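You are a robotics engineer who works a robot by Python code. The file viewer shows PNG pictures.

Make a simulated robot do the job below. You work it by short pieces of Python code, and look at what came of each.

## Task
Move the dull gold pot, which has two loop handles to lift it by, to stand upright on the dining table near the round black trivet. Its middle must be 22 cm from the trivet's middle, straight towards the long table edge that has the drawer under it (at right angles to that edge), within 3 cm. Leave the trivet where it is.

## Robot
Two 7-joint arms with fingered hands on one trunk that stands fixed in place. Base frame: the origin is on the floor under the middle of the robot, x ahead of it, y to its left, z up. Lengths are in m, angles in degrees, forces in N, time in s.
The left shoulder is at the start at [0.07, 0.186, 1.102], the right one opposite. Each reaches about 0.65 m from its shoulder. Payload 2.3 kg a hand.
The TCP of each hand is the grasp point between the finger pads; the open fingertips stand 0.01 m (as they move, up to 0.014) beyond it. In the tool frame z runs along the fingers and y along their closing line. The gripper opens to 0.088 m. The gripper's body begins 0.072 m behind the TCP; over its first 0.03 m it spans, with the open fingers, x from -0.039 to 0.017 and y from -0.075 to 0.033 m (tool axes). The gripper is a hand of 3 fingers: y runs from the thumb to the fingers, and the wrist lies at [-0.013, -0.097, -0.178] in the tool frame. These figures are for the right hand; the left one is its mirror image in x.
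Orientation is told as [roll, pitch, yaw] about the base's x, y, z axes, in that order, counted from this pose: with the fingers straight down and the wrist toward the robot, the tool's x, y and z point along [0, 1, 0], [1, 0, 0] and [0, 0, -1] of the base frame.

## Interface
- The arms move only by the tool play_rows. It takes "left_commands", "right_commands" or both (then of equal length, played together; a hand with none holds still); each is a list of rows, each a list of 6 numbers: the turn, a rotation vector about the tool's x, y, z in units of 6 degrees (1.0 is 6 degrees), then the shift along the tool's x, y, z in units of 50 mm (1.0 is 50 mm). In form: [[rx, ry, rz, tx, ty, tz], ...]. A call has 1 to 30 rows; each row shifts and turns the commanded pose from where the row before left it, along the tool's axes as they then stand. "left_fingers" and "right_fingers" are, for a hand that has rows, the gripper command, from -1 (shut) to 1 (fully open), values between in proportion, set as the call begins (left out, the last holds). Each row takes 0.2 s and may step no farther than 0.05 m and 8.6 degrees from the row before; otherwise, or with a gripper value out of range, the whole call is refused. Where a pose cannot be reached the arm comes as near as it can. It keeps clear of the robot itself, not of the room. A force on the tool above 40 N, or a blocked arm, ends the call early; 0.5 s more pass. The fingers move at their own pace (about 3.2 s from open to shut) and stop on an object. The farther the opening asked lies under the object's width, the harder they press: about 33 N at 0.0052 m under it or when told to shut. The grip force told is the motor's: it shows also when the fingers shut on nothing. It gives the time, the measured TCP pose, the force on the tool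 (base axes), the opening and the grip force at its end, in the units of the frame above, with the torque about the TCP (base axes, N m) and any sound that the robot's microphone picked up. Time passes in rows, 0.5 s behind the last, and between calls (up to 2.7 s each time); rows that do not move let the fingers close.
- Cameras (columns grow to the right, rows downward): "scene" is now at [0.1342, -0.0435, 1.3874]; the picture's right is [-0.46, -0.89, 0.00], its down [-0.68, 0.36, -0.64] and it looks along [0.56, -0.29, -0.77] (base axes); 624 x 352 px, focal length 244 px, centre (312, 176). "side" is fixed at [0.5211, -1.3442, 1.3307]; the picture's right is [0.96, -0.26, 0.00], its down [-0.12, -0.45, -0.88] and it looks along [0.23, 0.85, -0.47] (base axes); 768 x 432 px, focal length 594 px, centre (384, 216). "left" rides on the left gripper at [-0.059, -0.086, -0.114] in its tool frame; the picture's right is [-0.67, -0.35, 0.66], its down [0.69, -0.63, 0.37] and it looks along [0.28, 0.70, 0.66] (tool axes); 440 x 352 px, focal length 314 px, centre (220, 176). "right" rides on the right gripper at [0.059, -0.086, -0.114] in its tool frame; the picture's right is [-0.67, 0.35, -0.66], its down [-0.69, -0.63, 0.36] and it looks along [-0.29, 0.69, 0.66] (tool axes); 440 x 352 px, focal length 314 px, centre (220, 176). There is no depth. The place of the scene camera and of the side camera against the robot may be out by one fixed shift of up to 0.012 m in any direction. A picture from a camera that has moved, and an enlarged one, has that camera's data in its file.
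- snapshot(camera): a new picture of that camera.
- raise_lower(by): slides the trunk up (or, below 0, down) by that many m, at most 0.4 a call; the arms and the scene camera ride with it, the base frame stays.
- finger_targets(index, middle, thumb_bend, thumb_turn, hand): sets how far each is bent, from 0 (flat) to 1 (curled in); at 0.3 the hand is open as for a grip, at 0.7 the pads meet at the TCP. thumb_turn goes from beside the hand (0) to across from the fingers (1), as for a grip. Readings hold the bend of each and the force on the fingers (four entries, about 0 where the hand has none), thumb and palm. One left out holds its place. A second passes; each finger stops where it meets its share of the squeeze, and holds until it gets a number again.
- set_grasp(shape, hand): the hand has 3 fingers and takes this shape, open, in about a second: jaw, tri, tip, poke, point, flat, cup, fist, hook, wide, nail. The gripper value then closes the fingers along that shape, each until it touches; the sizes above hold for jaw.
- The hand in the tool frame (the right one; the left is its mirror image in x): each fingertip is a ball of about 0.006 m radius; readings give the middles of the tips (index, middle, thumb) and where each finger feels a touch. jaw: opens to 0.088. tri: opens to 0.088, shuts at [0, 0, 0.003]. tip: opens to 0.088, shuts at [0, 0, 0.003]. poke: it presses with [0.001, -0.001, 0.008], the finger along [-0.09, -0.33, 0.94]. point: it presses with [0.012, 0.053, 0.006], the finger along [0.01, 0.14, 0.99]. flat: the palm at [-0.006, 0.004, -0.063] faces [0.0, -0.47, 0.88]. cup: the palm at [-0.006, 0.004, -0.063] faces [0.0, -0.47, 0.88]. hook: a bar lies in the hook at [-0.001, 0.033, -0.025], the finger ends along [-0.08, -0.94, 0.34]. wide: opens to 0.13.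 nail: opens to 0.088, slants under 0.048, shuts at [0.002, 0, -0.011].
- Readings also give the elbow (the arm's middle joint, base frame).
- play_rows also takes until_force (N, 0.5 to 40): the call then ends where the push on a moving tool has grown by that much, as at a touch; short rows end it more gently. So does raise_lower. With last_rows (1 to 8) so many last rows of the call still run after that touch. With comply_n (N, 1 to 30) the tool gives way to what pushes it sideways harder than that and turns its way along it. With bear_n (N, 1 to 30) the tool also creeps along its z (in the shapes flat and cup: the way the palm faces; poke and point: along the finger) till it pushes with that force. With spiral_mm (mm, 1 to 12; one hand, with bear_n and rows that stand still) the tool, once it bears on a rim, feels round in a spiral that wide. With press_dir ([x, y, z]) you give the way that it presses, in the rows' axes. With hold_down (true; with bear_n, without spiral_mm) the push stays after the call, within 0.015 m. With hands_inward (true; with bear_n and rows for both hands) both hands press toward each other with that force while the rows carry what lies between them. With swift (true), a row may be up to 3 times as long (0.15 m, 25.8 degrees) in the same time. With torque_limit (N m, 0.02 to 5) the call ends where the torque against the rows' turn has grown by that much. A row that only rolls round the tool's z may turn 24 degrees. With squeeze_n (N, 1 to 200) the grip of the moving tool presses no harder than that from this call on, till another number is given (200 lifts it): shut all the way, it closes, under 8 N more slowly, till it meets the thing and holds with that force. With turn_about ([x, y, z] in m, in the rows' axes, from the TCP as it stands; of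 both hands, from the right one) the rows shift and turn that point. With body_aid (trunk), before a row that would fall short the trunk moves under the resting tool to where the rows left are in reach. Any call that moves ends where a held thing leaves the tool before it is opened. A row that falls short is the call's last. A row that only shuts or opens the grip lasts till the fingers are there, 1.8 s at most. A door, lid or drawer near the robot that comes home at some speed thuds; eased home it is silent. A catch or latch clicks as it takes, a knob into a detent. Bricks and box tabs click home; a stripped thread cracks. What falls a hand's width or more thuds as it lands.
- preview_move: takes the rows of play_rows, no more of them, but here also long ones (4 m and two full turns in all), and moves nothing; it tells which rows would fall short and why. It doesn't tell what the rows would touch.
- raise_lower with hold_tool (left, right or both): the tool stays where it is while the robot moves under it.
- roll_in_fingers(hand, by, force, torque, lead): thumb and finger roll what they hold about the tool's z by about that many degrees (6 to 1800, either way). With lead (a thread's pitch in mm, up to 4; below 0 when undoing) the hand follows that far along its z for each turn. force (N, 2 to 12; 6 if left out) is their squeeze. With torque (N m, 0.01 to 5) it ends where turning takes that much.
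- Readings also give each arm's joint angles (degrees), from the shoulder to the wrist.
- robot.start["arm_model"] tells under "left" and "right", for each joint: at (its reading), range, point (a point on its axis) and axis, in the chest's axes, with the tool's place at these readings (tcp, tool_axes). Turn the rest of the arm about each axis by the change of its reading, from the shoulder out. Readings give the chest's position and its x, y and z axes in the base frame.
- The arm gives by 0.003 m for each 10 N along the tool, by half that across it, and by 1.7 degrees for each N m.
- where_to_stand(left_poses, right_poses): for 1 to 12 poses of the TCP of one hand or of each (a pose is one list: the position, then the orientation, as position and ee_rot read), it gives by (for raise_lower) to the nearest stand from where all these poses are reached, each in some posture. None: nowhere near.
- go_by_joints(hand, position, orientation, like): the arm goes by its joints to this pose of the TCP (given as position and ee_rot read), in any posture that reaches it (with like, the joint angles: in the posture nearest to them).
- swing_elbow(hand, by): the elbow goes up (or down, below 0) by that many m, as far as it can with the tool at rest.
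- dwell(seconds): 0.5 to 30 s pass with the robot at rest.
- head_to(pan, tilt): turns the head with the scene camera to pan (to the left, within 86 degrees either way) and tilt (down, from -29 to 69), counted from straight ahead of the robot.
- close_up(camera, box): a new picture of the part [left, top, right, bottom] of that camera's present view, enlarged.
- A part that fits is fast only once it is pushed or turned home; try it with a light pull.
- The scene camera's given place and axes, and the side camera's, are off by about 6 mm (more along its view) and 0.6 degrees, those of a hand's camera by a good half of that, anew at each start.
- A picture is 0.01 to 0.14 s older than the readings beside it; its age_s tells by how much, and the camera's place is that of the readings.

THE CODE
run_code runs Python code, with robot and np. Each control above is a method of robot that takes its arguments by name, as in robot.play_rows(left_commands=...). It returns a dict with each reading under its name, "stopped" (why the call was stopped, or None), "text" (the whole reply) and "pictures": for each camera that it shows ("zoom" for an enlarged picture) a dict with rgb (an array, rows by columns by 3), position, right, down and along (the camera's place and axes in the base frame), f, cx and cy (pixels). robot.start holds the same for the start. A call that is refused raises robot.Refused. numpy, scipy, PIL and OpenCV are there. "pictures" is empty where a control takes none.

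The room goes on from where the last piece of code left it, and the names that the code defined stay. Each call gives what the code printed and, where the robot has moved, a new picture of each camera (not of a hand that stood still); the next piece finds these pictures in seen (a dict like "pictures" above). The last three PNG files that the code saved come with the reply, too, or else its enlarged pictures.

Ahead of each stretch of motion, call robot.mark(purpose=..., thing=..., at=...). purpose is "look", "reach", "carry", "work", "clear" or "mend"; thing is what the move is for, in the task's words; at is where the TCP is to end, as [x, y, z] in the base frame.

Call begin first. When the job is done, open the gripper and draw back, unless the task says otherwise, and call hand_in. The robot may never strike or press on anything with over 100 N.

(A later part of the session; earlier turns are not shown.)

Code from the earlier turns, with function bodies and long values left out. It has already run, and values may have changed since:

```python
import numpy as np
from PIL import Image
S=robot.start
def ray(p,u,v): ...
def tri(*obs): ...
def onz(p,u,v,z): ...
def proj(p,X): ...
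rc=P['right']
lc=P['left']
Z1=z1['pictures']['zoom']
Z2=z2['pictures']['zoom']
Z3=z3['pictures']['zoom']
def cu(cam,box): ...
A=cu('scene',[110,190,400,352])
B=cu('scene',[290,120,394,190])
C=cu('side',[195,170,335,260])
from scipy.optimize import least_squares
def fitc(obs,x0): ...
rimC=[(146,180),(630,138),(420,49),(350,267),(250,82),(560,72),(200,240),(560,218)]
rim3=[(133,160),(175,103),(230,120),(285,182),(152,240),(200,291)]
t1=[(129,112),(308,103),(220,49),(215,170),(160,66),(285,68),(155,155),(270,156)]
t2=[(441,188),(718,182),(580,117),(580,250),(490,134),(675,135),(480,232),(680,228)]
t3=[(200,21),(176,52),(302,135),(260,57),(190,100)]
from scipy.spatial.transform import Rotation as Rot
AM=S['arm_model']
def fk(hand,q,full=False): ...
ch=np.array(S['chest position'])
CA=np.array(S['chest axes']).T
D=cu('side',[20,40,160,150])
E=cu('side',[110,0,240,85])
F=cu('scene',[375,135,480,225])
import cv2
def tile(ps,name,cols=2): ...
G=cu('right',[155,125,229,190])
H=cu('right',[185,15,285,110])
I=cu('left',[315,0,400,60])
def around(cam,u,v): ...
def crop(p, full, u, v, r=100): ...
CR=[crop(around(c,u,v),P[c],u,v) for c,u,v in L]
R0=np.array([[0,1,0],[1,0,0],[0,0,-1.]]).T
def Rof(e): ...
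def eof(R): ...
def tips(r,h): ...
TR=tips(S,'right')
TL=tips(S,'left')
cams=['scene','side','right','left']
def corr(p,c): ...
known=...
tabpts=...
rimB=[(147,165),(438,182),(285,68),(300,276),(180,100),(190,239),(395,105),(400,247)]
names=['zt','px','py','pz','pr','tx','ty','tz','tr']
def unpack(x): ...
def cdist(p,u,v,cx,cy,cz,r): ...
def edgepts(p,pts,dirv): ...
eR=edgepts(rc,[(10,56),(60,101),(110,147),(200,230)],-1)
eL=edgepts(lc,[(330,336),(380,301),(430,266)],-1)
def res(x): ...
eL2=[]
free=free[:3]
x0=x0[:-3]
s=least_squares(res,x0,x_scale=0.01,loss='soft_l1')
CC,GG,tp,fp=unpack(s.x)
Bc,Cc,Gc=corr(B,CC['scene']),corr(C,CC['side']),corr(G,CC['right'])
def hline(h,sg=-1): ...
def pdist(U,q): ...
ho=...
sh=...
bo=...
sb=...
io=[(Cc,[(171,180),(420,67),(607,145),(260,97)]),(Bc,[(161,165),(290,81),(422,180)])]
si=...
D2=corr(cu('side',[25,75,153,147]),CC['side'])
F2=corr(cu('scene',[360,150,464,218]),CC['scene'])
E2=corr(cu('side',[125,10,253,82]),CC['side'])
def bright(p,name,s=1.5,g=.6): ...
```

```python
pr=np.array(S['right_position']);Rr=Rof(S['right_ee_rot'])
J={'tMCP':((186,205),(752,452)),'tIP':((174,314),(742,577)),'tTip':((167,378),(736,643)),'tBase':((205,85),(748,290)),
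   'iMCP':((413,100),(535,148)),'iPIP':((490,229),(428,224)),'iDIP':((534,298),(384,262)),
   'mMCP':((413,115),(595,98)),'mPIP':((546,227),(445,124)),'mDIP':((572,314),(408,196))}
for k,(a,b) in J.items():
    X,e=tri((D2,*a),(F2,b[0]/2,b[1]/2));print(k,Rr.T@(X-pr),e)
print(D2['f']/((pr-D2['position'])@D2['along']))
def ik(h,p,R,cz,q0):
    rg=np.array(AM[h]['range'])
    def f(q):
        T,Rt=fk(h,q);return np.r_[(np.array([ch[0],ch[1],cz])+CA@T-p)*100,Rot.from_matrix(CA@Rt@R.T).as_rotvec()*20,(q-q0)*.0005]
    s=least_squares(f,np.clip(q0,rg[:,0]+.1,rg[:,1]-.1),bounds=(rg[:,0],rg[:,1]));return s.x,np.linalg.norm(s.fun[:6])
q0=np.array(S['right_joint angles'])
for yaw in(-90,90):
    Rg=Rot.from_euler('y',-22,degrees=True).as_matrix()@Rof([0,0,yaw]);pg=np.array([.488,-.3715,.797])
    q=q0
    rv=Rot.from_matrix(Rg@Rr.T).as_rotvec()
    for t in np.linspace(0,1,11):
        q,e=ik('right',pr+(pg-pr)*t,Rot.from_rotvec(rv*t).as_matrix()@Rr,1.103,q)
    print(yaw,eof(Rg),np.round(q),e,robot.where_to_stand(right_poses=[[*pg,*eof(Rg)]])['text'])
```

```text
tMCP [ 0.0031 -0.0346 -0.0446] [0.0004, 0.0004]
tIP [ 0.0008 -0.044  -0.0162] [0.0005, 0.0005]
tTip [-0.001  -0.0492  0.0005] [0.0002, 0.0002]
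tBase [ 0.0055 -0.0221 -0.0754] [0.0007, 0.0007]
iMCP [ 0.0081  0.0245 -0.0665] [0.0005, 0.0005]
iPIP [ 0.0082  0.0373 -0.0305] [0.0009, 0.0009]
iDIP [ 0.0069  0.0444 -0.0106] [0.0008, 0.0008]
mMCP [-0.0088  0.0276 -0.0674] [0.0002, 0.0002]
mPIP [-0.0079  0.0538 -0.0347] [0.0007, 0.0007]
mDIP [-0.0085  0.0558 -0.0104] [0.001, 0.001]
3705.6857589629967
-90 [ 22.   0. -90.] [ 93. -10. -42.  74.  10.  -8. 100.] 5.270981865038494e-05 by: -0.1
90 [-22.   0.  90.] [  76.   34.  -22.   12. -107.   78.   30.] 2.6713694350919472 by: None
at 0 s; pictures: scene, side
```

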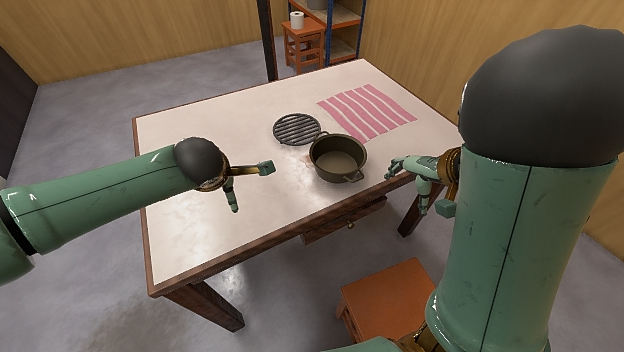

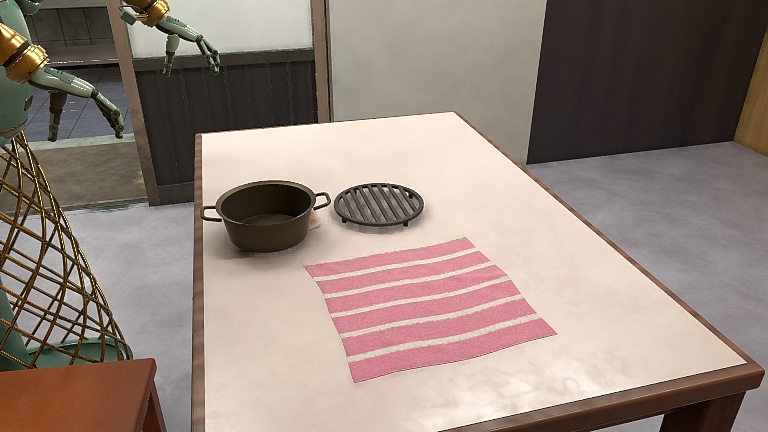

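```python
PC=np.array([GG['px'],GG['py']]);ZT=.773
hh=sh.x.copy();hh[1]=.078;hh[4]=.8325-(.1133-.078)*.175;HL=hline(hh)
def dens(Pts,n=15):return np.vstack([np.linspace(a,b,n) for a,b in zip(Pts[:-1],Pts[1:])])
HLd=dens(HL,30)
DG={'t':np.array([[.005,-.022,-.076,.013],[.003,-.0346,-.0446,.0105],[.001,-.044,-.016,.008],[0,-.0495,.0005,.0068]]),
    'i':np.array([[.008,.0245,-.0665,.0075],[.007,.0373,-.0305,.0068],[.0058,.0444,-.0106,.0063],[.005,.049,.002,.006]]),
    'm':np.array([[-.009,.0276,-.0674,.0075],[-.0085,.0538,-.0347,.007],[-.009,.0558,-.0104,.0065],[-.0093,.0505,.003,.0062]])}
prof=np.array([[.071,.775],[.0825,.8365],[.0893,.8405]])
def dwall(X):
    q=np.c_[np.linalg.norm(X[:,:2]-PC,axis=1),X[:,2]];o=[]
    for a,b in zip(prof[:-1],prof[1:]):
        d=b-a;t=np.clip((q-a)@d/(d@d),0,1);o.append(np.linalg.norm(a+t[:,None]*d-q,axis=1))
    return o
from scipy.spatial.distance import cdist as cd
def digit(k,ang,p,R):
    G_=dens(DG[k]);b=DG[k][0,:3];sg=-1 if k=='t' else 1
    X=(G_[:,:3]-b)@Rot.from_euler('x',sg*ang,degrees=True).as_matrix().T+b
    return p+X@R.T,G_[:,3],X
def close(p,R,verbose=True):
    out={}
    for k in DG:
        for ang in np.arange(-20,36,.25):
            X,r,Xt=digit(k,ang,p,R);dm=cd(X,HLd)-r[:,None]-.0035
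            if dm.min()<-.0005:break
        i,j=np.unravel_index(dm.argmin(),dm.shape);w,rm=dwall(X)
        out[k]=(ang,(w-r)[-8:].min(),(rm-r).min())
        if verbose:print(' ',k,'ang',ang,'contact',HLd[j]-[.4564,PC[1],.8325],'tool z %.3f'%Xt[i,2],'tipgap %.4f rimgap %.4f'%out[k][1:],'tip',X[-1]-[.4564,PC[1],.8325])
    return out
def Rgr(sl,yw=0,ro=0):return Rot.from_euler('xyz',[ro,-sl,yw],degrees=True).as_matrix()@Rof([0,0,-90])
for sl,z in[(30,.795),(35,.797),(40,.80),(45,.803),(50,.807)]:
    best=None
    for yw in(0,-3,-6):
      for x in np.arange(.488,.506,.001):
        o=close(np.array([x,PC[1],z]),Rgr(sl,yw),False);c=(o['t'][1]-.001)**2+(o['i'][1]-.001)**2
        if best is None or c<best[0]:best=(c,x,yw)
    print(sl,z,best);close(np.array([best[1],PC[1],z]),Rgr(sl,best[2]))
    print(robot.where_to_stand(right_poses=[[best[1],PC[1],z,*eof(Rgr(sl,best[2]))]])['text'],np.round(ik('right',np.array([best[1],PC[1],z]),Rgr(sl,best[2]),1.103,np.array([93,-10,-42,74,10,-8,100.]))[0]))
```

```text
30 0.795 (np.float64(5.280937852151567e-07), np.float64(0.501), -3)
  t ang -1.5 contact [ 0.0262  0.0252 -0.0046] tool z -0.043 tipgap 0.0015 rimgap -0.0048 tip [ 0.0472  0.0514 -0.0373]
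  i ang 0.5 contact [ 0.0291 -0.0247 -0.0051] tool z -0.038 tipgap 0.0005 rimgap -0.0036 tip [ 0.0475 -0.0486 -0.0369]
  m ang 14.25 contact [ 0.0124 -0.0244 -0.0022] tool z -0.051 tipgap 0.0026 rimgap 0.0131 tip [ 0.0381 -0.0322 -0.0478]
by: -0.1 [ 88. -13. -47.  73.  16.  -4. 107.]
35 0.797 (np.float64(5.807662600591026e-07), np.float64(0.501), -3)
  t ang -1.5 contact [ 0.0216  0.0252 -0.0038] tool z -0.045 tipgap 0.0017 rimgap -0.0014 tip [ 0.0472  0.0514 -0.0353]
  i ang 0.25 contact [ 0.0261 -0.0247 -0.0046] tool z -0.038 tipgap 0.0007 rimgap -0.0006 tip [ 0.0473 -0.0489 -0.0344]
  m ang 16.0 contact [ 0.0099 -0.0234 -0.0017] tool z -0.051 tipgap 0.0005 rimgap 0.0159 tip [ 0.0392 -0.03   -0.0462]
by: -0.1 [ 87. -15. -48.  77.  20.   3. 108.]
40 0.8 (np.float64(7.74026250976345e-07), np.float64(0.5), -3)
  t ang -1.25 contact [ 0.0163  0.0252 -0.0028] tool z -0.047 tipgap 0.0017 rimgap 0.0022 tip [ 0.0462  0.0511 -0.0324]
  i ang 0.75 contact [ 0.0222 -0.0247 -0.0039] tool z -0.038 tipgap 0.0005 rimgap 0.0024 tip [ 0.0464 -0.0483 -0.0311]
  m ang 19.75 contact [ 0.0064 -0.0219 -0.0011] tool z -0.050 tipgap -0.0018 rimgap 0.0184 tip [ 0.0394 -0.0252 -0.0435]
by: -0.1 [ 86. -16. -48.  80.  24.  10. 109.]
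45 0.803 (np.float64(1.3850045817730765e-06), np.float64(0.499), -3)
  t ang -1.25 contact [ 0.0132  0.0252 -0.0023] tool z -0.047 tipgap 0.0020 rimgap 0.0051 tip [ 0.0452  0.0511 -0.0294]
  i ang 1.25 contact [ 0.0184 -0.0247 -0.0032] tool z -0.038 tipgap 0.0003 rimgap 0.0049 tip [ 0.0454 -0.0477 -0.0277]
  m ang 23.5 contact [ 0.0038 -0.0208 -0.0007] tool z -0.050 tipgap -0.0037 rimgap 0.0201 tip [ 0.0394 -0.0204 -0.0405]
by: -0.1 [ 85. -17. -48.  83.  29.  17. 109.]
50 0.807 (np.float64(9.187056711937147e-07), np.float64(0.497), -3)
  t ang 0.25 contact [ 0.0132  0.0252 -0.0023] tool z -0.042 tipgap 0.0014 rimgap 0.0073 tip [ 0.0436  0.0491 -0.0259]
  i ang 2.5 contact [ 0.0154 -0.0247 -0.0027] tool z -0.035 tipgap 0.0001 rimgap 0.0066 tip [ 0.0437 -0.0462 -0.0236]
  m ang 29.0 contact [ 0.0041 -0.021  -0.0007] tool z -0.044 tipgap -0.0047 rimgap 0.0208 tip [ 0.038  -0.0134 -0.036 ]
by: 0.0 [ 84. -17. -47.  85.  32.  24. 109.]
at 0 s; pictures: scene, side
```

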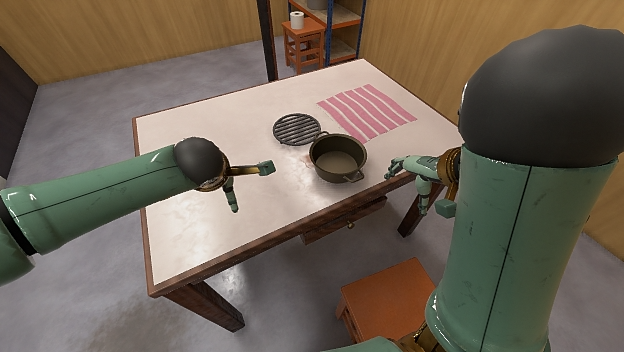

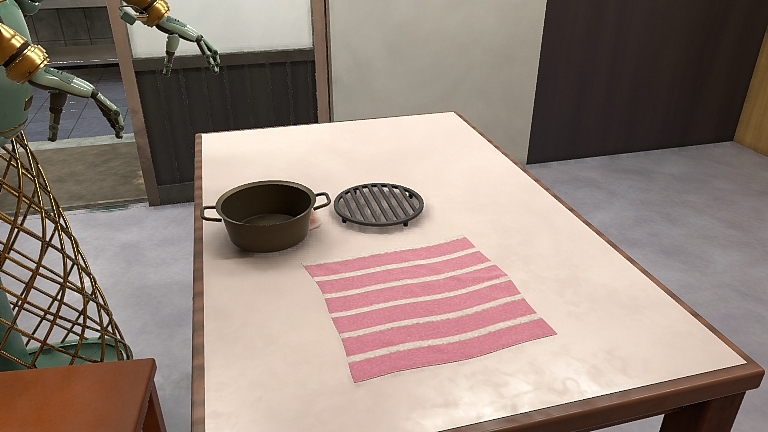

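```python
from scipy.optimize import linprog
def capacity(p,R,mu,use='tim',Fmax=33):
    cons=[]
    for k in use:
        for ang in np.arange(-20,36,.25):
            X,r,Xt=digit(k,ang,p,R);dm=cd(X,HLd)-r[:,None]-.0035;w,rm=dwall(X)
            if dm.min()<-.0005 or (k=='m' and (w-r).min()<-.0005):break
        i,j=np.unravel_index(dm.argmin(),dm.shape)
        if dm.min()<0:
            n=HLd[j]-X[i];n/=np.linalg.norm(n);cons.append((k,HLd[j]-.0035*n,n))
        if (w-r)[-1]<.003:
            e=np.r_[PC-X[-1,:2],0];e/=np.linalg.norm(e);n=e*.984+[0,0,.18];cons.append((k,X[-1]+n*r[-1],n))
    cols=[];own=[];com=np.r_[PC,.80]
    for k,c,n in cons:
        a=np.cross(n,[.3,.2,.9]);a/=np.linalg.norm(a);b=np.cross(n,a)
        for t in np.linspace(0,2*np.pi,12,endpoint=False):
            f=n+mu*(a*np.cos(t)+b*np.sin(t));cols.append(np.r_[f,np.cross(c-com,f)]);own.append(k)
    Aeq=np.c_[np.array(cols).T,[0,0,-1,0,0,0]]
    Aub=[[float(o==k) for o in own]+[0] for k in use];bub=[Fmax if k=='t' else Fmax/2 for k in use]
    s=linprog(np.r_[np.zeros(len(own)),-1],A_ub=Aub,b_ub=bub,A_eq=Aeq,b_eq=np.zeros(6));return round(s.x[-1],1)
for sl,z,x in[(35,.797,.501),(38,.798,.5),(40,.80,.5),(45,.803,.499),(50,.807,.497),(40,.806,.498),(45,.810,.496),(50,.814,.494)]:
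    p=np.array([x,PC[1],z]);R=Rgr(sl,-3)
    print(sl,z,[capacity(p,R,m) for m in(.6,.8,1,1.3)],{k:np.round(v,4).tolist() for k,v in close(p,R,False).items()})
print('tips only',[capacity(np.array([.474,PC[1],.826]),Rgr(0),m) for m in(.6,.8,1,1.3)])
```

```text
35 0.797 [np.float64(15.1), np.float64(20.5), np.float64(24.2), np.float64(29.6)] {'t': [-1.5, 0.0017, -0.0014], 'i': [0.25, 0.0007, -0.0006], 'm': [16.0, 0.0005, 0.0159]}
38 0.798 [np.float64(2.8), np.float64(9.1), np.float64(10.7), np.float64(12.5)] {'t': [-2.5, 0.0032, 0.0017], 'i': [-0.25, 0.0017, 0.0021], 'm': [18.0, -0.0003, 0.0182]}
40 0.8 [np.float64(9.1), np.float64(20.5), np.float64(24.3), np.float64(29.2)] {'t': [-1.25, 0.0017, 0.0022], 'i': [0.75, 0.0005, 0.0024], 'm': [19.75, -0.0018, 0.0184]}
45 0.803 [np.float64(5.9), np.float64(19.4), np.float64(23.6), np.float64(28.8)] {'t': [-1.25, 0.002, 0.0051], 'i': [1.25, 0.0003, 0.0049], 'm': [23.5, -0.0037, 0.0201]}
50 0.807 [np.float64(9.1), np.float64(17.2), np.float64(21.4), np.float64(26.6)] {'t': [0.25, 0.0014, 0.0073], 'i': [2.5, 0.0001, 0.0066], 'm': [29.0, -0.0047, 0.0208]}
40 0.806 [np.float64(11.4), np.float64(16.9), np.float64(19.9), np.float64(23.8)] {'t': [3.0, -0.0016, 0.0004], 'i': [5.5, -0.003, 0.0002], 'm': [23.5, -0.0025, 0.0161]}
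45 0.81 [np.float64(11.1), np.float64(15.9), np.float64(18.9), np.float64(22.6)] {'t': [4.0, -0.0016, 0.0028], 'i': [6.5, -0.003, 0.0021], 'm': [26.5, -0.003, 0.0174]}
50 0.814 [np.float64(9.8), np.float64(14.8), np.float64(17.6), np.float64(21.3)] {'t': [5.0, -0.0017, 0.0043], 'i': [7.75, -0.0031, 0.0032], 'm': [28.75, -0.0031, 0.0175]}
tips only [np.float64(-0.0), np.float64(0.2), np.float64(0.6), np.float64(1.0)]
at 0 s; pictures: none, as the robot has not moved
```

```python
def rows_of(p,R,poses):
    rows=[]
    for q,Q in poses:
        rows.append([*(np.degrees(Rot.from_matrix(R.T@Q).as_rotvec())/6),*(R.T@(q-p)/.05)]);p,R=q,Q
    return [[float(v) for v in r] for r in rows]
def ease(n):
    t=np.arange(1,n+1)/n;return .5*t+.5*(3*t*t-2*t**3)
def line(p,R,q,Q,n):
    rv=Rot.from_matrix(Q@R.T).as_rotvec()
    return [(p+(q-p)*t,Rot.from_rotvec(rv*t).as_matrix()@R) for t in ease(n)]
RG=Rgr(42,-3);PG=np.array([.495,PC[1],.806]);close(PG,RG)
PRE=PG-.06*RG[:,2];print(PRE)
path=line(pr,Rr,PRE,RG,17)
full=path+line(PRE,RG,PG,RG,3)+line(PG,RG,PG+[0,.04,.03],RG,3)+line(PG+[0,.04,.03],RG,PG+[0,.04,0],RG,2)
print(np.abs(rows_of(pr,Rr,path)).max(0))
print(robot.preview_move(right_commands=rows_of(pr,Rr,full))['text'])
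```

```text
t ang 2.0 contact [ 0.0155  0.0252 -0.0027] tool z -0.038 tipgap 0.0017 rimgap 0.0043 tip [ 0.042   0.0467 -0.0276]
  i ang 4.5 contact [ 0.0215 -0.0247 -0.0038] tool z -0.030 tipgap 0.0003 rimgap 0.0040 tip [ 0.0425 -0.0438 -0.0259]
  m ang 26.5 contact [ 0.007  -0.0222 -0.0012] tool z -0.041 tipgap -0.0008 rimgap 0.0191 tip [ 0.0347 -0.0165 -0.037 ]
[ 0.4549 -0.3695  0.8506]
[0.416  0.3922 1.0836 0.0592 0.1876 0.2664]
every row is in reach
right fingertips at the last pose, as now bent (base frame): [[0.496, -0.379, 0.808], [0.486, -0.38, 0.798], [0.497, -0.28, 0.805]]
at 0 s; pictures: scene, side
```

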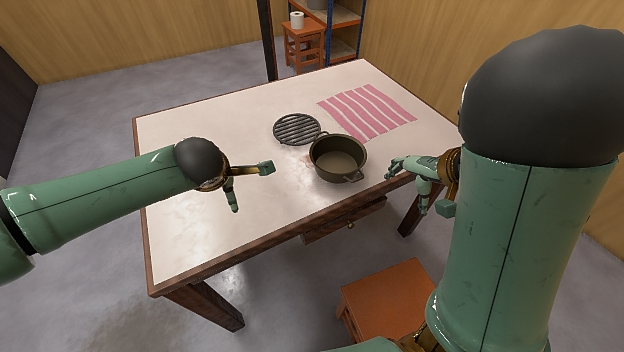

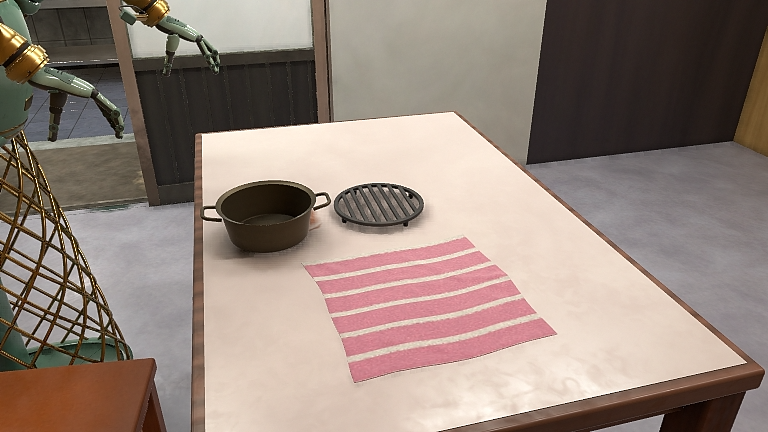

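```python
robot.mark(purpose='reach',thing="the dull gold pot's near loop handle",at=[float(v) for v in PG])
r=robot.set_grasp(shape='wide',hand='right')
r=robot.play_rows(right_commands=rows_of(pr,Rr,path),right_fingers=1)
def show(r):
    print(r['stopped'],{k:v for k,v in r.items() if k.startswith('right') or k in('t','chest position')})
print(r['text']);cp,cR=PRE,RG
```

```text
t: 4.8
left_position: [0.4586, -0.0347, 0.9966]
left_ee_rot: [0.1, 0.1, 0.0]
left_ft_force: [0.0, -0.6, -0.3]
left_torque: [0.02, 0.01, -0.03]
left_width: 0.0877
left_grip_force: 0.0
left_shape: jaw
left_bend: [0.3, 0.3, 0.3, 0.97]
left_finger forces: [0.0, 0.1, 0.0, 0.0, 0.0, 0.1]
left_fingertips: [[-0.0052, 0.0489, 0.0026], [0.0088, 0.051, 0.0029], [0.0, -0.0495, 0.0003]]
left_joint angles: [126.2, -0.6, 62.1, 83.0, 92.6, 62.3, -96.8]
left_elbow: [0.2632, 0.1666, 1.225]
right_position: [0.4555, -0.3691, 0.8492]
right_ee_rot: [41.8, -0.1, -93.2]
right_ft_force: [0.7, 0.1, -0.1]
right_torque: [-0.05, 0.01, 0.02]
right_width: 0.1298
right_grip_force: 0.1
right_shape: wide
right_bend: [0.13, 0.15, 0.0, 1.0]
right_finger forces: [0.0, 0.0, 0.0, 0.1, 0.1, 0.1]
right_fingertips: [[0.0055, 0.0701, -0.012], [-0.0093, 0.0709, -0.0105], [0.0002, -0.071, -0.0131]]
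right_joint angles: [112.8, -1.5, -20.7, 107.7, 34.7, 36.1, 71.6]
right_elbow: [0.2872, -0.1902, 1.1693]
right joints allow a turn about the tool's z of: [200.0, -350.0]
trunk travel left (down, up): [-0.66, 0.18]
chest position: [0.0067, -0.0022, 1.1017]
chest axes: [[1.0, 0.0, -0.0056], [0.0, 1.0, 0.0016], [0.0056, -0.0016, 1.0]]
head pan, tilt: [-27.5, 50.2]
at 5 s; pictures: scene, right, side
```

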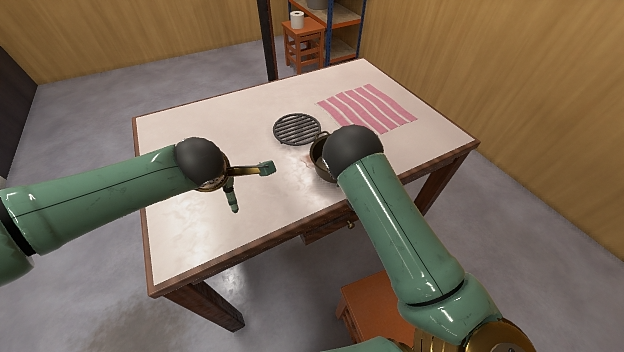

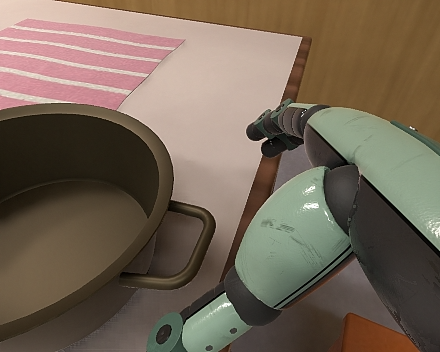

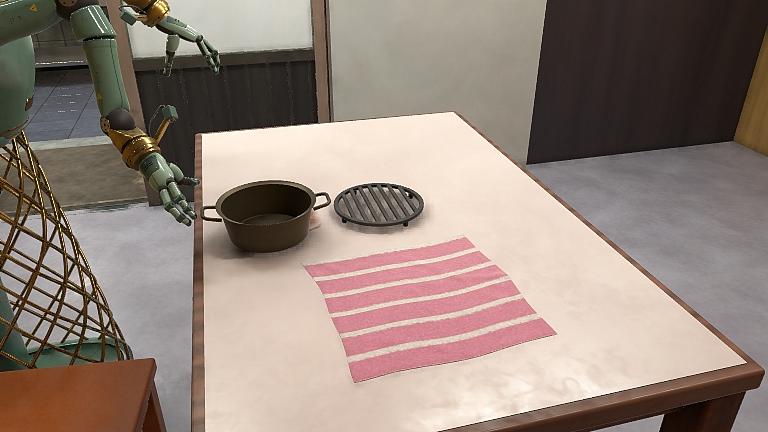

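```python
def circ(c,z,r,n=90):
    a=np.linspace(0,2*np.pi,n);return np.c_[c[0]+r*np.cos(a),c[1]+r*np.sin(a),z+0*a]
def overlay(p,name,sets,s=2,g=.7):
    im=cv2.resize((255*(p['rgb']/255.)**g).astype(np.uint8),None,fx=s,fy=s,interpolation=cv2.INTER_CUBIC)
    for X,col,rad in sets:
        for u,v in proj(p,X)*s:
            if abs(u)<5000 and abs(v)<5000:cv2.circle(im,(int(u),int(v)),rad,col,-1)
    Image.fromarray(im).save(name)
r1=r;rc1=seen['right'];sd1=cu('side',[140,160,300,250])
model=[(circ(PC,GG['pz'],GG['pr']),(255,0,0),1),(circ(PC,.775,.071),(0,0,255),1),(dens(HL,6),(255,0,0),1)]
overlay(corr(rc1,CC['right']),'o1.png',model+[(tips(r,'right'),(255,255,0),3)],2.5)
overlay(corr(sd1,CC['side']),'o2.png',model+[(tips(r,'right'),(255,255,0),3)],1.5)
```

```text
at 5 s; pictures: o1.png, o2.png
```

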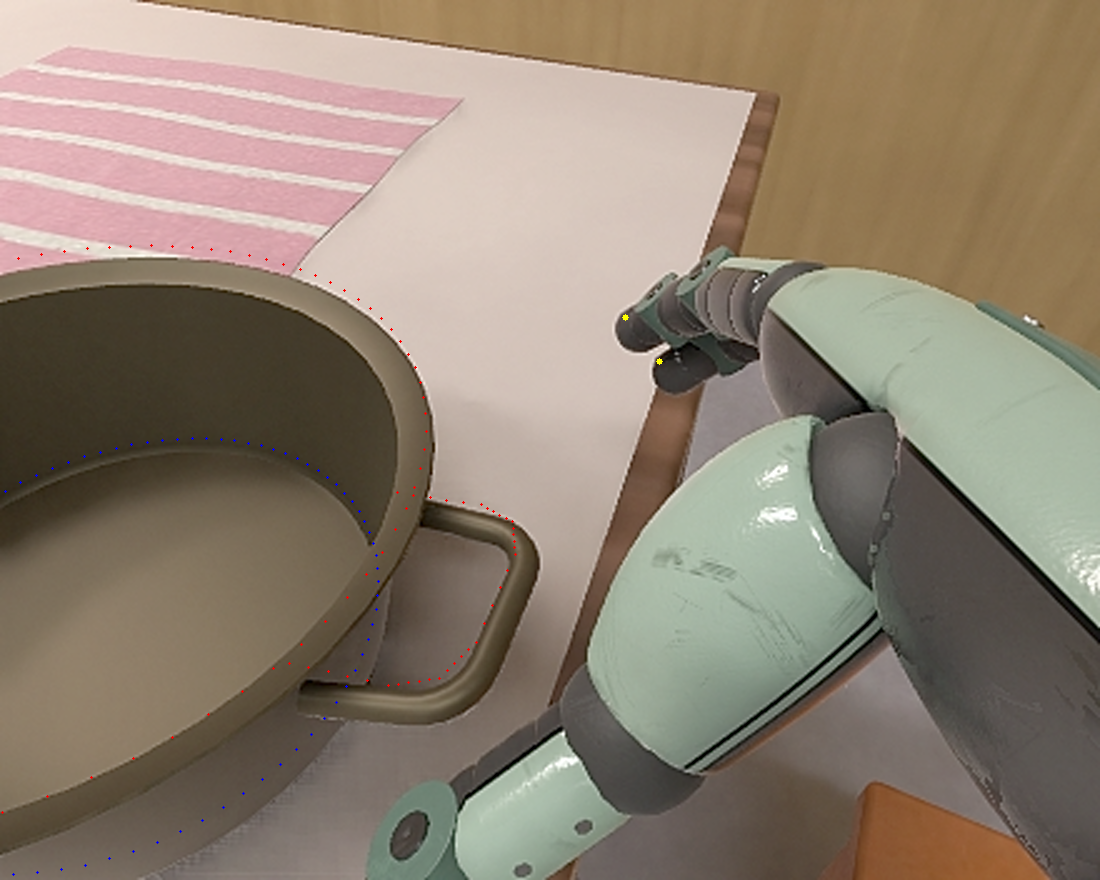

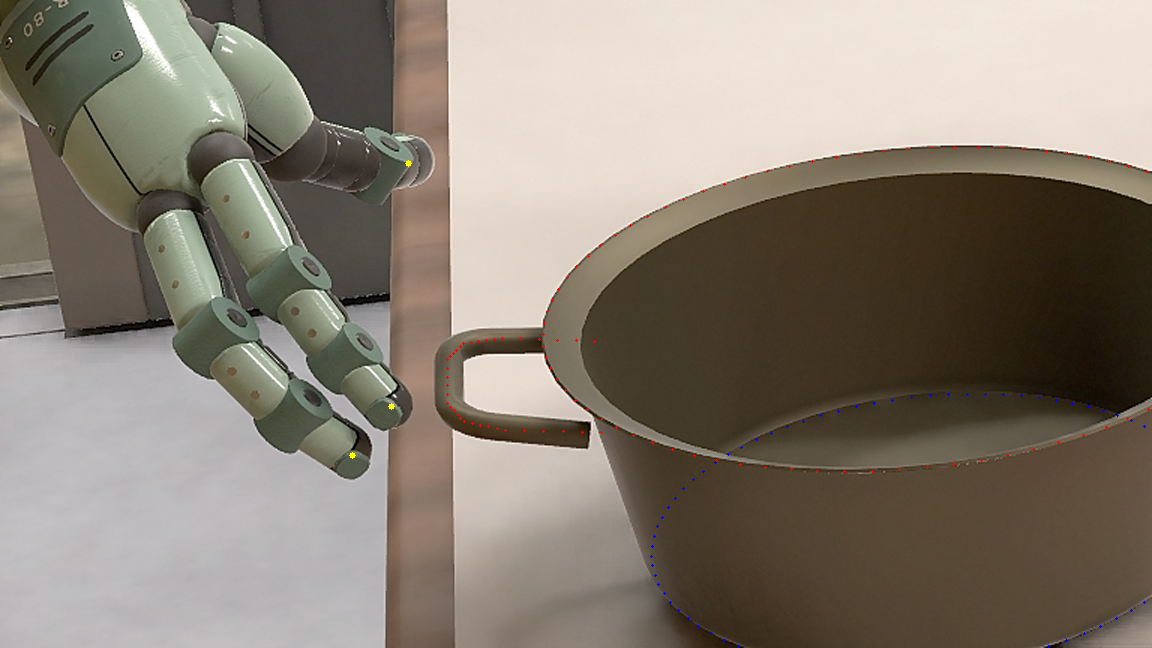

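```python
T1=tips(r1,'right')
known2=[('right',rc1,640/2.5,329/2.5,T1[0]),('right',rc1,676/2.5,371/2.5,T1[1]),('side',sd1,391/1.5,405/1.5,T1[0]),('side',sd1,350/1.5,452/1.5,T1[1]),('side',sd1,412/1.5,160/1.5,T1[2])]
rimN=[(u/2.5,v/2.5) for u,v in[(20,270),(160,257),(300,277),(400,346),(435,440),(420,527),(335,641),(200,742),(20,843)]]
hN=[(u/2.5,v/2.5) for u,v in[(440,515),(490,526),(522,560),(505,612),(483,667),(440,703),(380,705),(320,702)]]
ho2=[('scene',B,-1,ho[0][2]),('scene',B,1,ho[1][2]),('side',C,-1,ho[2][2]),('side',C,1,ho[3][2]),('right',G,-1,ho[4][2]),('right',rc1,-1,hN)]
n0=len(s.x)
def res2(x):
    global GG
    r_=list(res(x[:n0]));c,g,tp,fp=unpack(x[:n0]);GG=g
    h=np.r_[x[n0],.078,x[n0+1:]]
    for k,p,u,v,X in known2:r_+=list((proj(corr(p,c[k]),X)[0]-[u,v])/(1 if k=='right' else 3))
    q=corr(rc1,c['right'])
    for u,v in rimN:r_.append(cdist(q,u,v,g['px'],g['py'],g['pz'],g['pr'])/1)
    for k,p,sg,qs in ho2:
        U=proj(corr(p,c[k]),hline(h,sg))
        for q_ in qs:r_.append(pdist(U,np.array(q_))/(1.5 if p is rc1 else 3))
    r_+=list((proj(q,[*(tp[0]+tp[2]-tp[1]),g['zt']])[0]-[756/2.5,93/2.5])/1)
    return np.array(r_)
s2=least_squares(res2,np.r_[s.x,hh[0],hh[2:]],x_scale=.01,loss='soft_l1',max_nfev=60);res2(s2.x)
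CC,GG,tp,fp=unpack(s2.x[:n0]);hh=np.r_[s2.x[n0],.078,s2.x[n0+1:]]
for k in cams:print(k,np.degrees(CC[k][:3]),CC[k][3:])
print({k:round(float(v),4) for k,v in GG.items()},tp,hh,np.abs(s2.fun).max())
PC=np.array([GG['px'],GG['py']]);HL=hline(hh);print(HL)
dz=GG['pz']-.8407
model=[(circ(PC,GG['pz'],GG['pr']),(255,0,0),1),(circ(PC,.775+dz,.071),(0,0,255),1),(dens(HL,6),(255,0,0),1)]
overlay(corr(rc1,CC['right']),'o1.png',model+[(T1,(255,255,0),3)],2.5)
```

```text
scene [-0.6561  0.0581 -0.0546] [ 0.0065 -0.0012  0.0021]
side [-0.2937  0.0628 -0.0923] [ 0.001   0.0054 -0.0041]
right [-0.344   0.1121 -0.2184] [0.0024 0.0012 0.002 ]
left [-0.07    0.0556  0.0094] [ 0.0007  0.0011 -0.0008]
{'zt': 0.7708, 'px': 0.57, 'py': -0.3698, 'pz': 0.8395, 'pr': 0.0896, 'tx': 0.7909, 'ty': -0.3298, 'tz': 0.7865, 'tr': 0.0912} [[ 0.4502  0.2068]
 [ 1.1599  0.2065]
 [ 1.1593 -0.8898]] [-0.008   0.078   0.1134  0.0249  0.8247  0.8315  0.0132] 3.849254849117485
[[ 0.4922 -0.3443  0.8247]
 [ 0.47   -0.3441  0.8289]
 [ 0.4607 -0.3479  0.8307]
 [ 0.4567 -0.3572  0.8315]
 [ 0.4566 -0.3806  0.8315]
 [ 0.4603 -0.3899  0.8307]
 [ 0.4696 -0.3938  0.8289]
 [ 0.4918 -0.394   0.8247]]
at 5 s; pictures: o1.png
```

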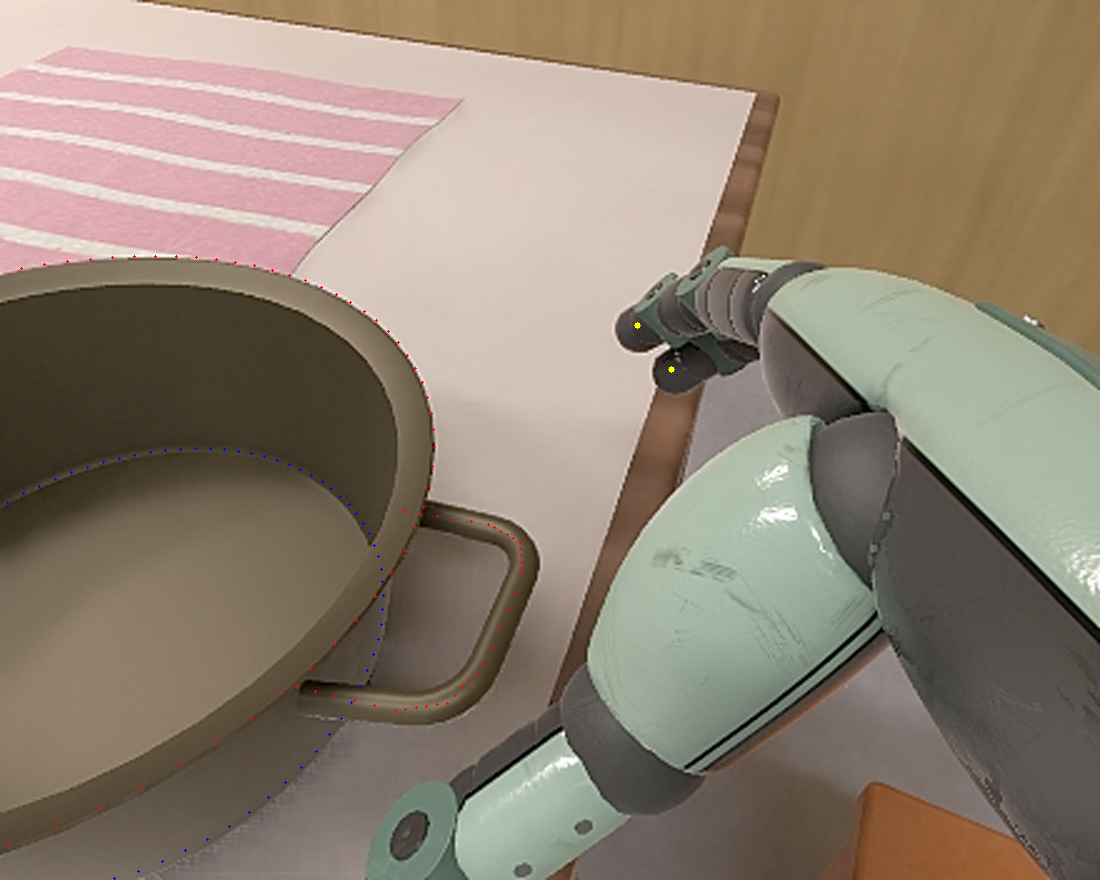

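```python
HLd=dens(HL,30);prof=prof+[0,dz]
RG=Rgr(41,-3);PG=np.array([.495,-.3693,.8045]);close(PG,RG)
def cur(r):return np.array(r['right_position']),Rof(r['right_ee_rot'])
p_,R_=cur(r1)
robot.mark(purpose='reach',thing="the dull gold pot's near loop handle",at=[float(v) for v in PG])
r=robot.play_rows(right_commands=rows_of(p_,R_,line(p_,R_,PG,RG,6)));show(r)
sd2=cu('side',[170,175,298,247])
overlay(corr(sd2,CC['side']),'o2.png',model+[(tips(r,'right'),(255,255,0),3)],1.5)
```

```text
t ang 2.25 contact [ 0.0159  0.0257 -0.004 ] tool z -0.038 tipgap 0.0021 rimgap 0.0042 tip [ 0.042   0.0468 -0.0291]
  i ang 5.0 contact [ 0.0224 -0.0242 -0.0053] tool z -0.030 tipgap -0.0001 rimgap 0.0036 tip [ 0.0427 -0.0427 -0.0276]
  m ang 26.75 contact [ 0.0075 -0.0216 -0.0024] tool z -0.041 tipgap -0.0005 rimgap 0.0188 tip [ 0.0345 -0.0157 -0.0385]
None {'t': 7.1, 'right_position': [0.4938, -0.3691, 0.806], 'right_ee_rot': [41.1, 0.3, -93.2], 'right_ft_force': [0.0, 0.7, 0.8], 'right_torque': [0.01, -0.03, -0.01], 'right_width': 0.1298, 'right_grip_force': 0.2, 'right_shape': 'wide', 'right_bend': [0.13, 0.15, 0.0, 1.0], 'right_finger forces': [0.0, 0.0, 0.0, 0.1, 0.0, 0.0], 'right_fingertips': [[0.0055, 0.0701, -0.012], [-0.0093, 0.0709, -0.0105], [0.0002, -0.071, -0.0131]], 'right_joint angles': [98.9, -3.9, -24.3, 87.3, 45.9, 26.4, 66.6], 'right_elbow': [0.2985, -0.1805, 1.1162], "right joints allow a turn about the tool's z of": [10.0, -190.0], 'chest position': [0.0062, -0.0023, 1.1031]}
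at 7 s; pictures: scene, right, side, o2.png
```

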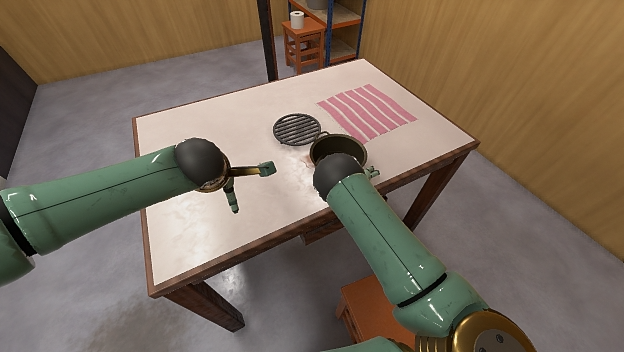

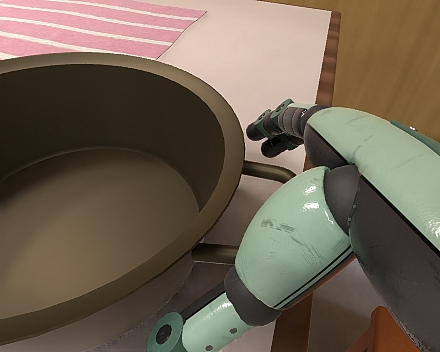

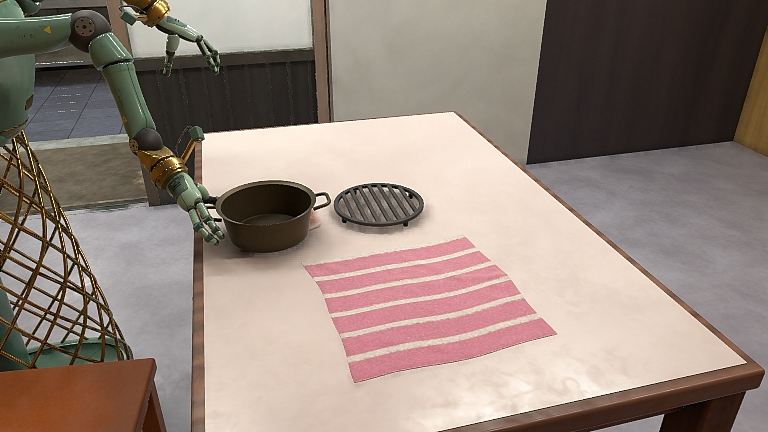

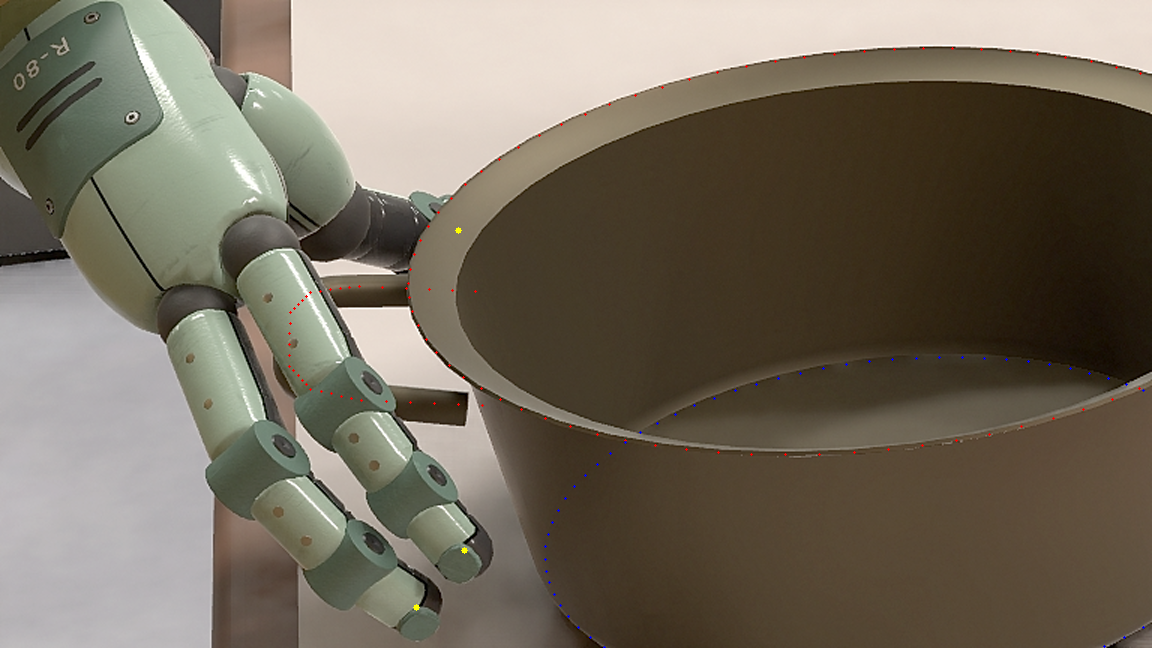

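```python
r=robot.play_rows(right_commands=[[0,0,0,0,0,.04]]+[[0]*6]*10,right_fingers=-1);show(r)
print(tips(r,'right')-[.4564,PC[1],.8325])
sd2=cu('side',[170,175,298,247])
overlay(corr(sd2,CC['side']),'o2.png',model+[(tips(r,'right'),(255,255,0),3)],1.5)
overlay(corr(robot.snapshot(camera='right')['pictures']['right'],CC['right']),'o1.png',model+[(tips(r,'right'),(255,255,0),3)],2.5)
```

```text
None {'t': 9.8, 'right_position': [0.4938, -0.3695, 0.805], 'right_ee_rot': [40.9, 0.2, -93.1], 'right_ft_force': [-0.7, -0.3, 0.5], 'right_mean force': [-0.07, -0.26, -0.13], 'right_torque': [0.02, 0.03, -0.03], 'right_width': 0.0624, 'right_grip_force': 0.2, 'right_shape': 'wide', 'right_bend': [0.42, 0.47, 0.38, 0.98], 'right_finger forces': [0.4, 0.1, 0.0, 0.0, 0.2, 0.0], 'right_fingertips': [[0.0054, 0.0358, 0.0037], [-0.0093, 0.031, 0.003], [-0.0005, -0.0415, 0.0036]], 'right_joint angles': [98.5, -4.0, -24.5, 86.7, 46.3, 26.1, 66.3], 'right_elbow': [0.2987, -0.1794, 1.1153], "right joints allow a turn about the tool's z of": [10.0, -180.0], 'chest position': [0.0062, -0.0024, 1.1031]}
[[ 0.042  -0.0358 -0.0269]
 [ 0.0307 -0.0304 -0.036 ]
 [ 0.0416  0.0416 -0.0304]]
at 10 s; pictures: scene, right, side, o2.png, o1.png
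```

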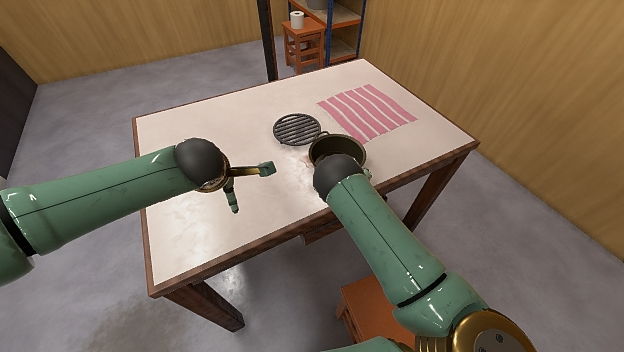

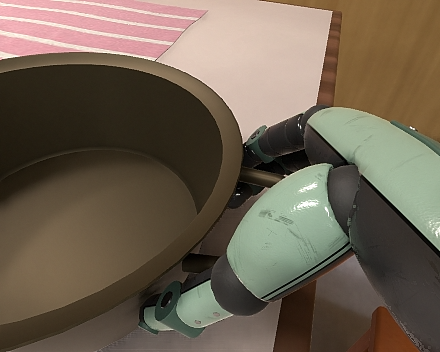

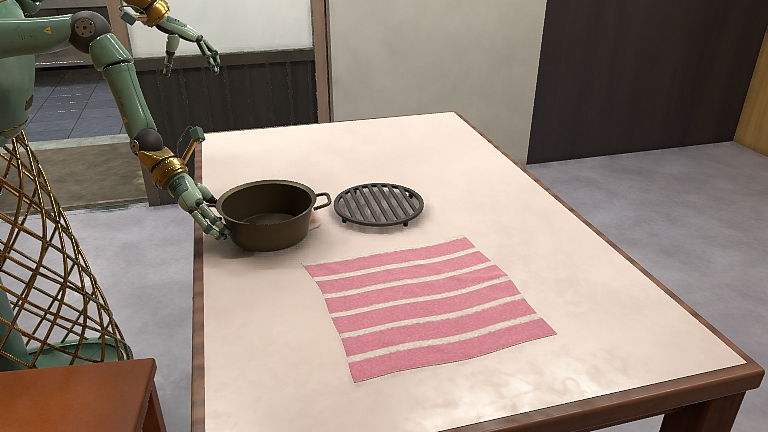

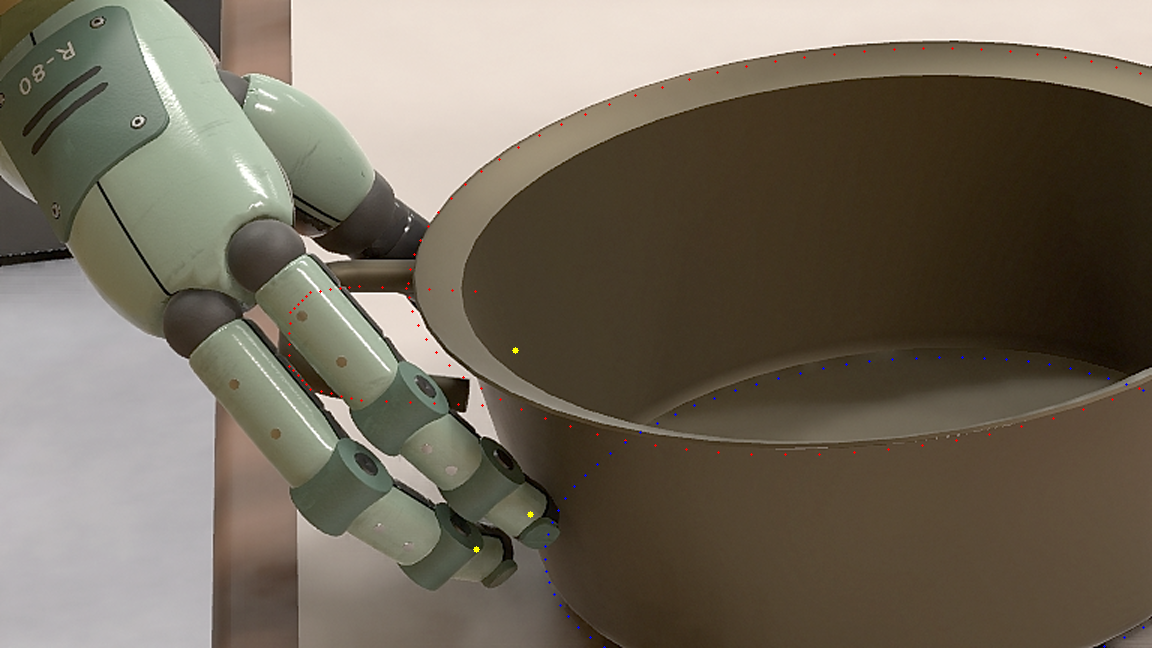

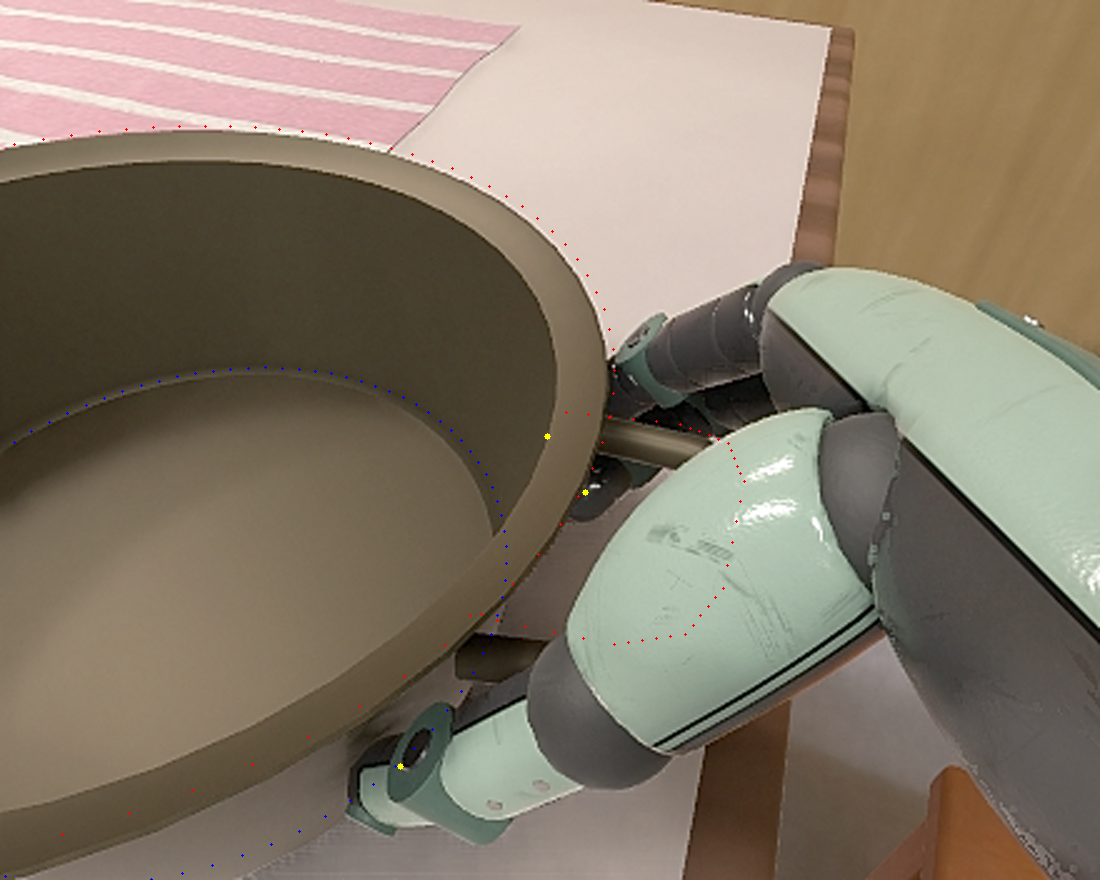

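```python
r=robot.dwell(seconds=0.5);show(r)
def look(r):
    print(tips(r,'right')-[.4564,PC[1],.8325])
    a=corr(cu('side',[175,160,355,261]),CC['side']);b=corr(robot.snapshot(camera='right')['pictures']['right'],CC['right'])
    overlay(a,'o2.png',model+[(tips(r,'right'),(255,255,0),3)],1.5);overlay(b,'o1.png',model+[(tips(r,'right'),(255,255,0),3)],2.5);return a,b
a,b=look(r)
```

```text
None {'t': 10.3, 'right_position': [0.494, -0.3695, 0.8051], 'right_ee_rot': [40.9, 0.2, -93.1], 'right_ft_force': [-0.1, -0.3, 0.2], 'right_mean force': [-0.24, 0.01, -0.25], 'right_torque': [0.03, 0.0, -0.01], 'right_width': 0.0572, 'right_grip_force': 0.0, 'right_shape': 'wide', 'right_bend': [0.42, 0.54, 0.4, 0.99], 'right_finger forces': [0.1, 0.0, 0.0, 0.0, 0.1, 0.0], 'right_fingertips': [[0.0046, 0.0372, 0.0039], [-0.0088, 0.0238, 0.0039], [0.0007, -0.0397, 0.0024]], 'right_joint angles': [98.5, -3.9, -24.5, 86.6, 46.2, 26.1, 66.3], 'right_elbow': [0.2986, -0.1803, 1.1158], 'chest position': [0.0062, -0.0023, 1.1031]}
[[ 0.0416 -0.0372 -0.0275]
 [ 0.0322 -0.0232 -0.0362]
 [ 0.0418  0.0398 -0.0286]]
at 10 s; pictures: scene, right, side, o2.png, o1.png
```

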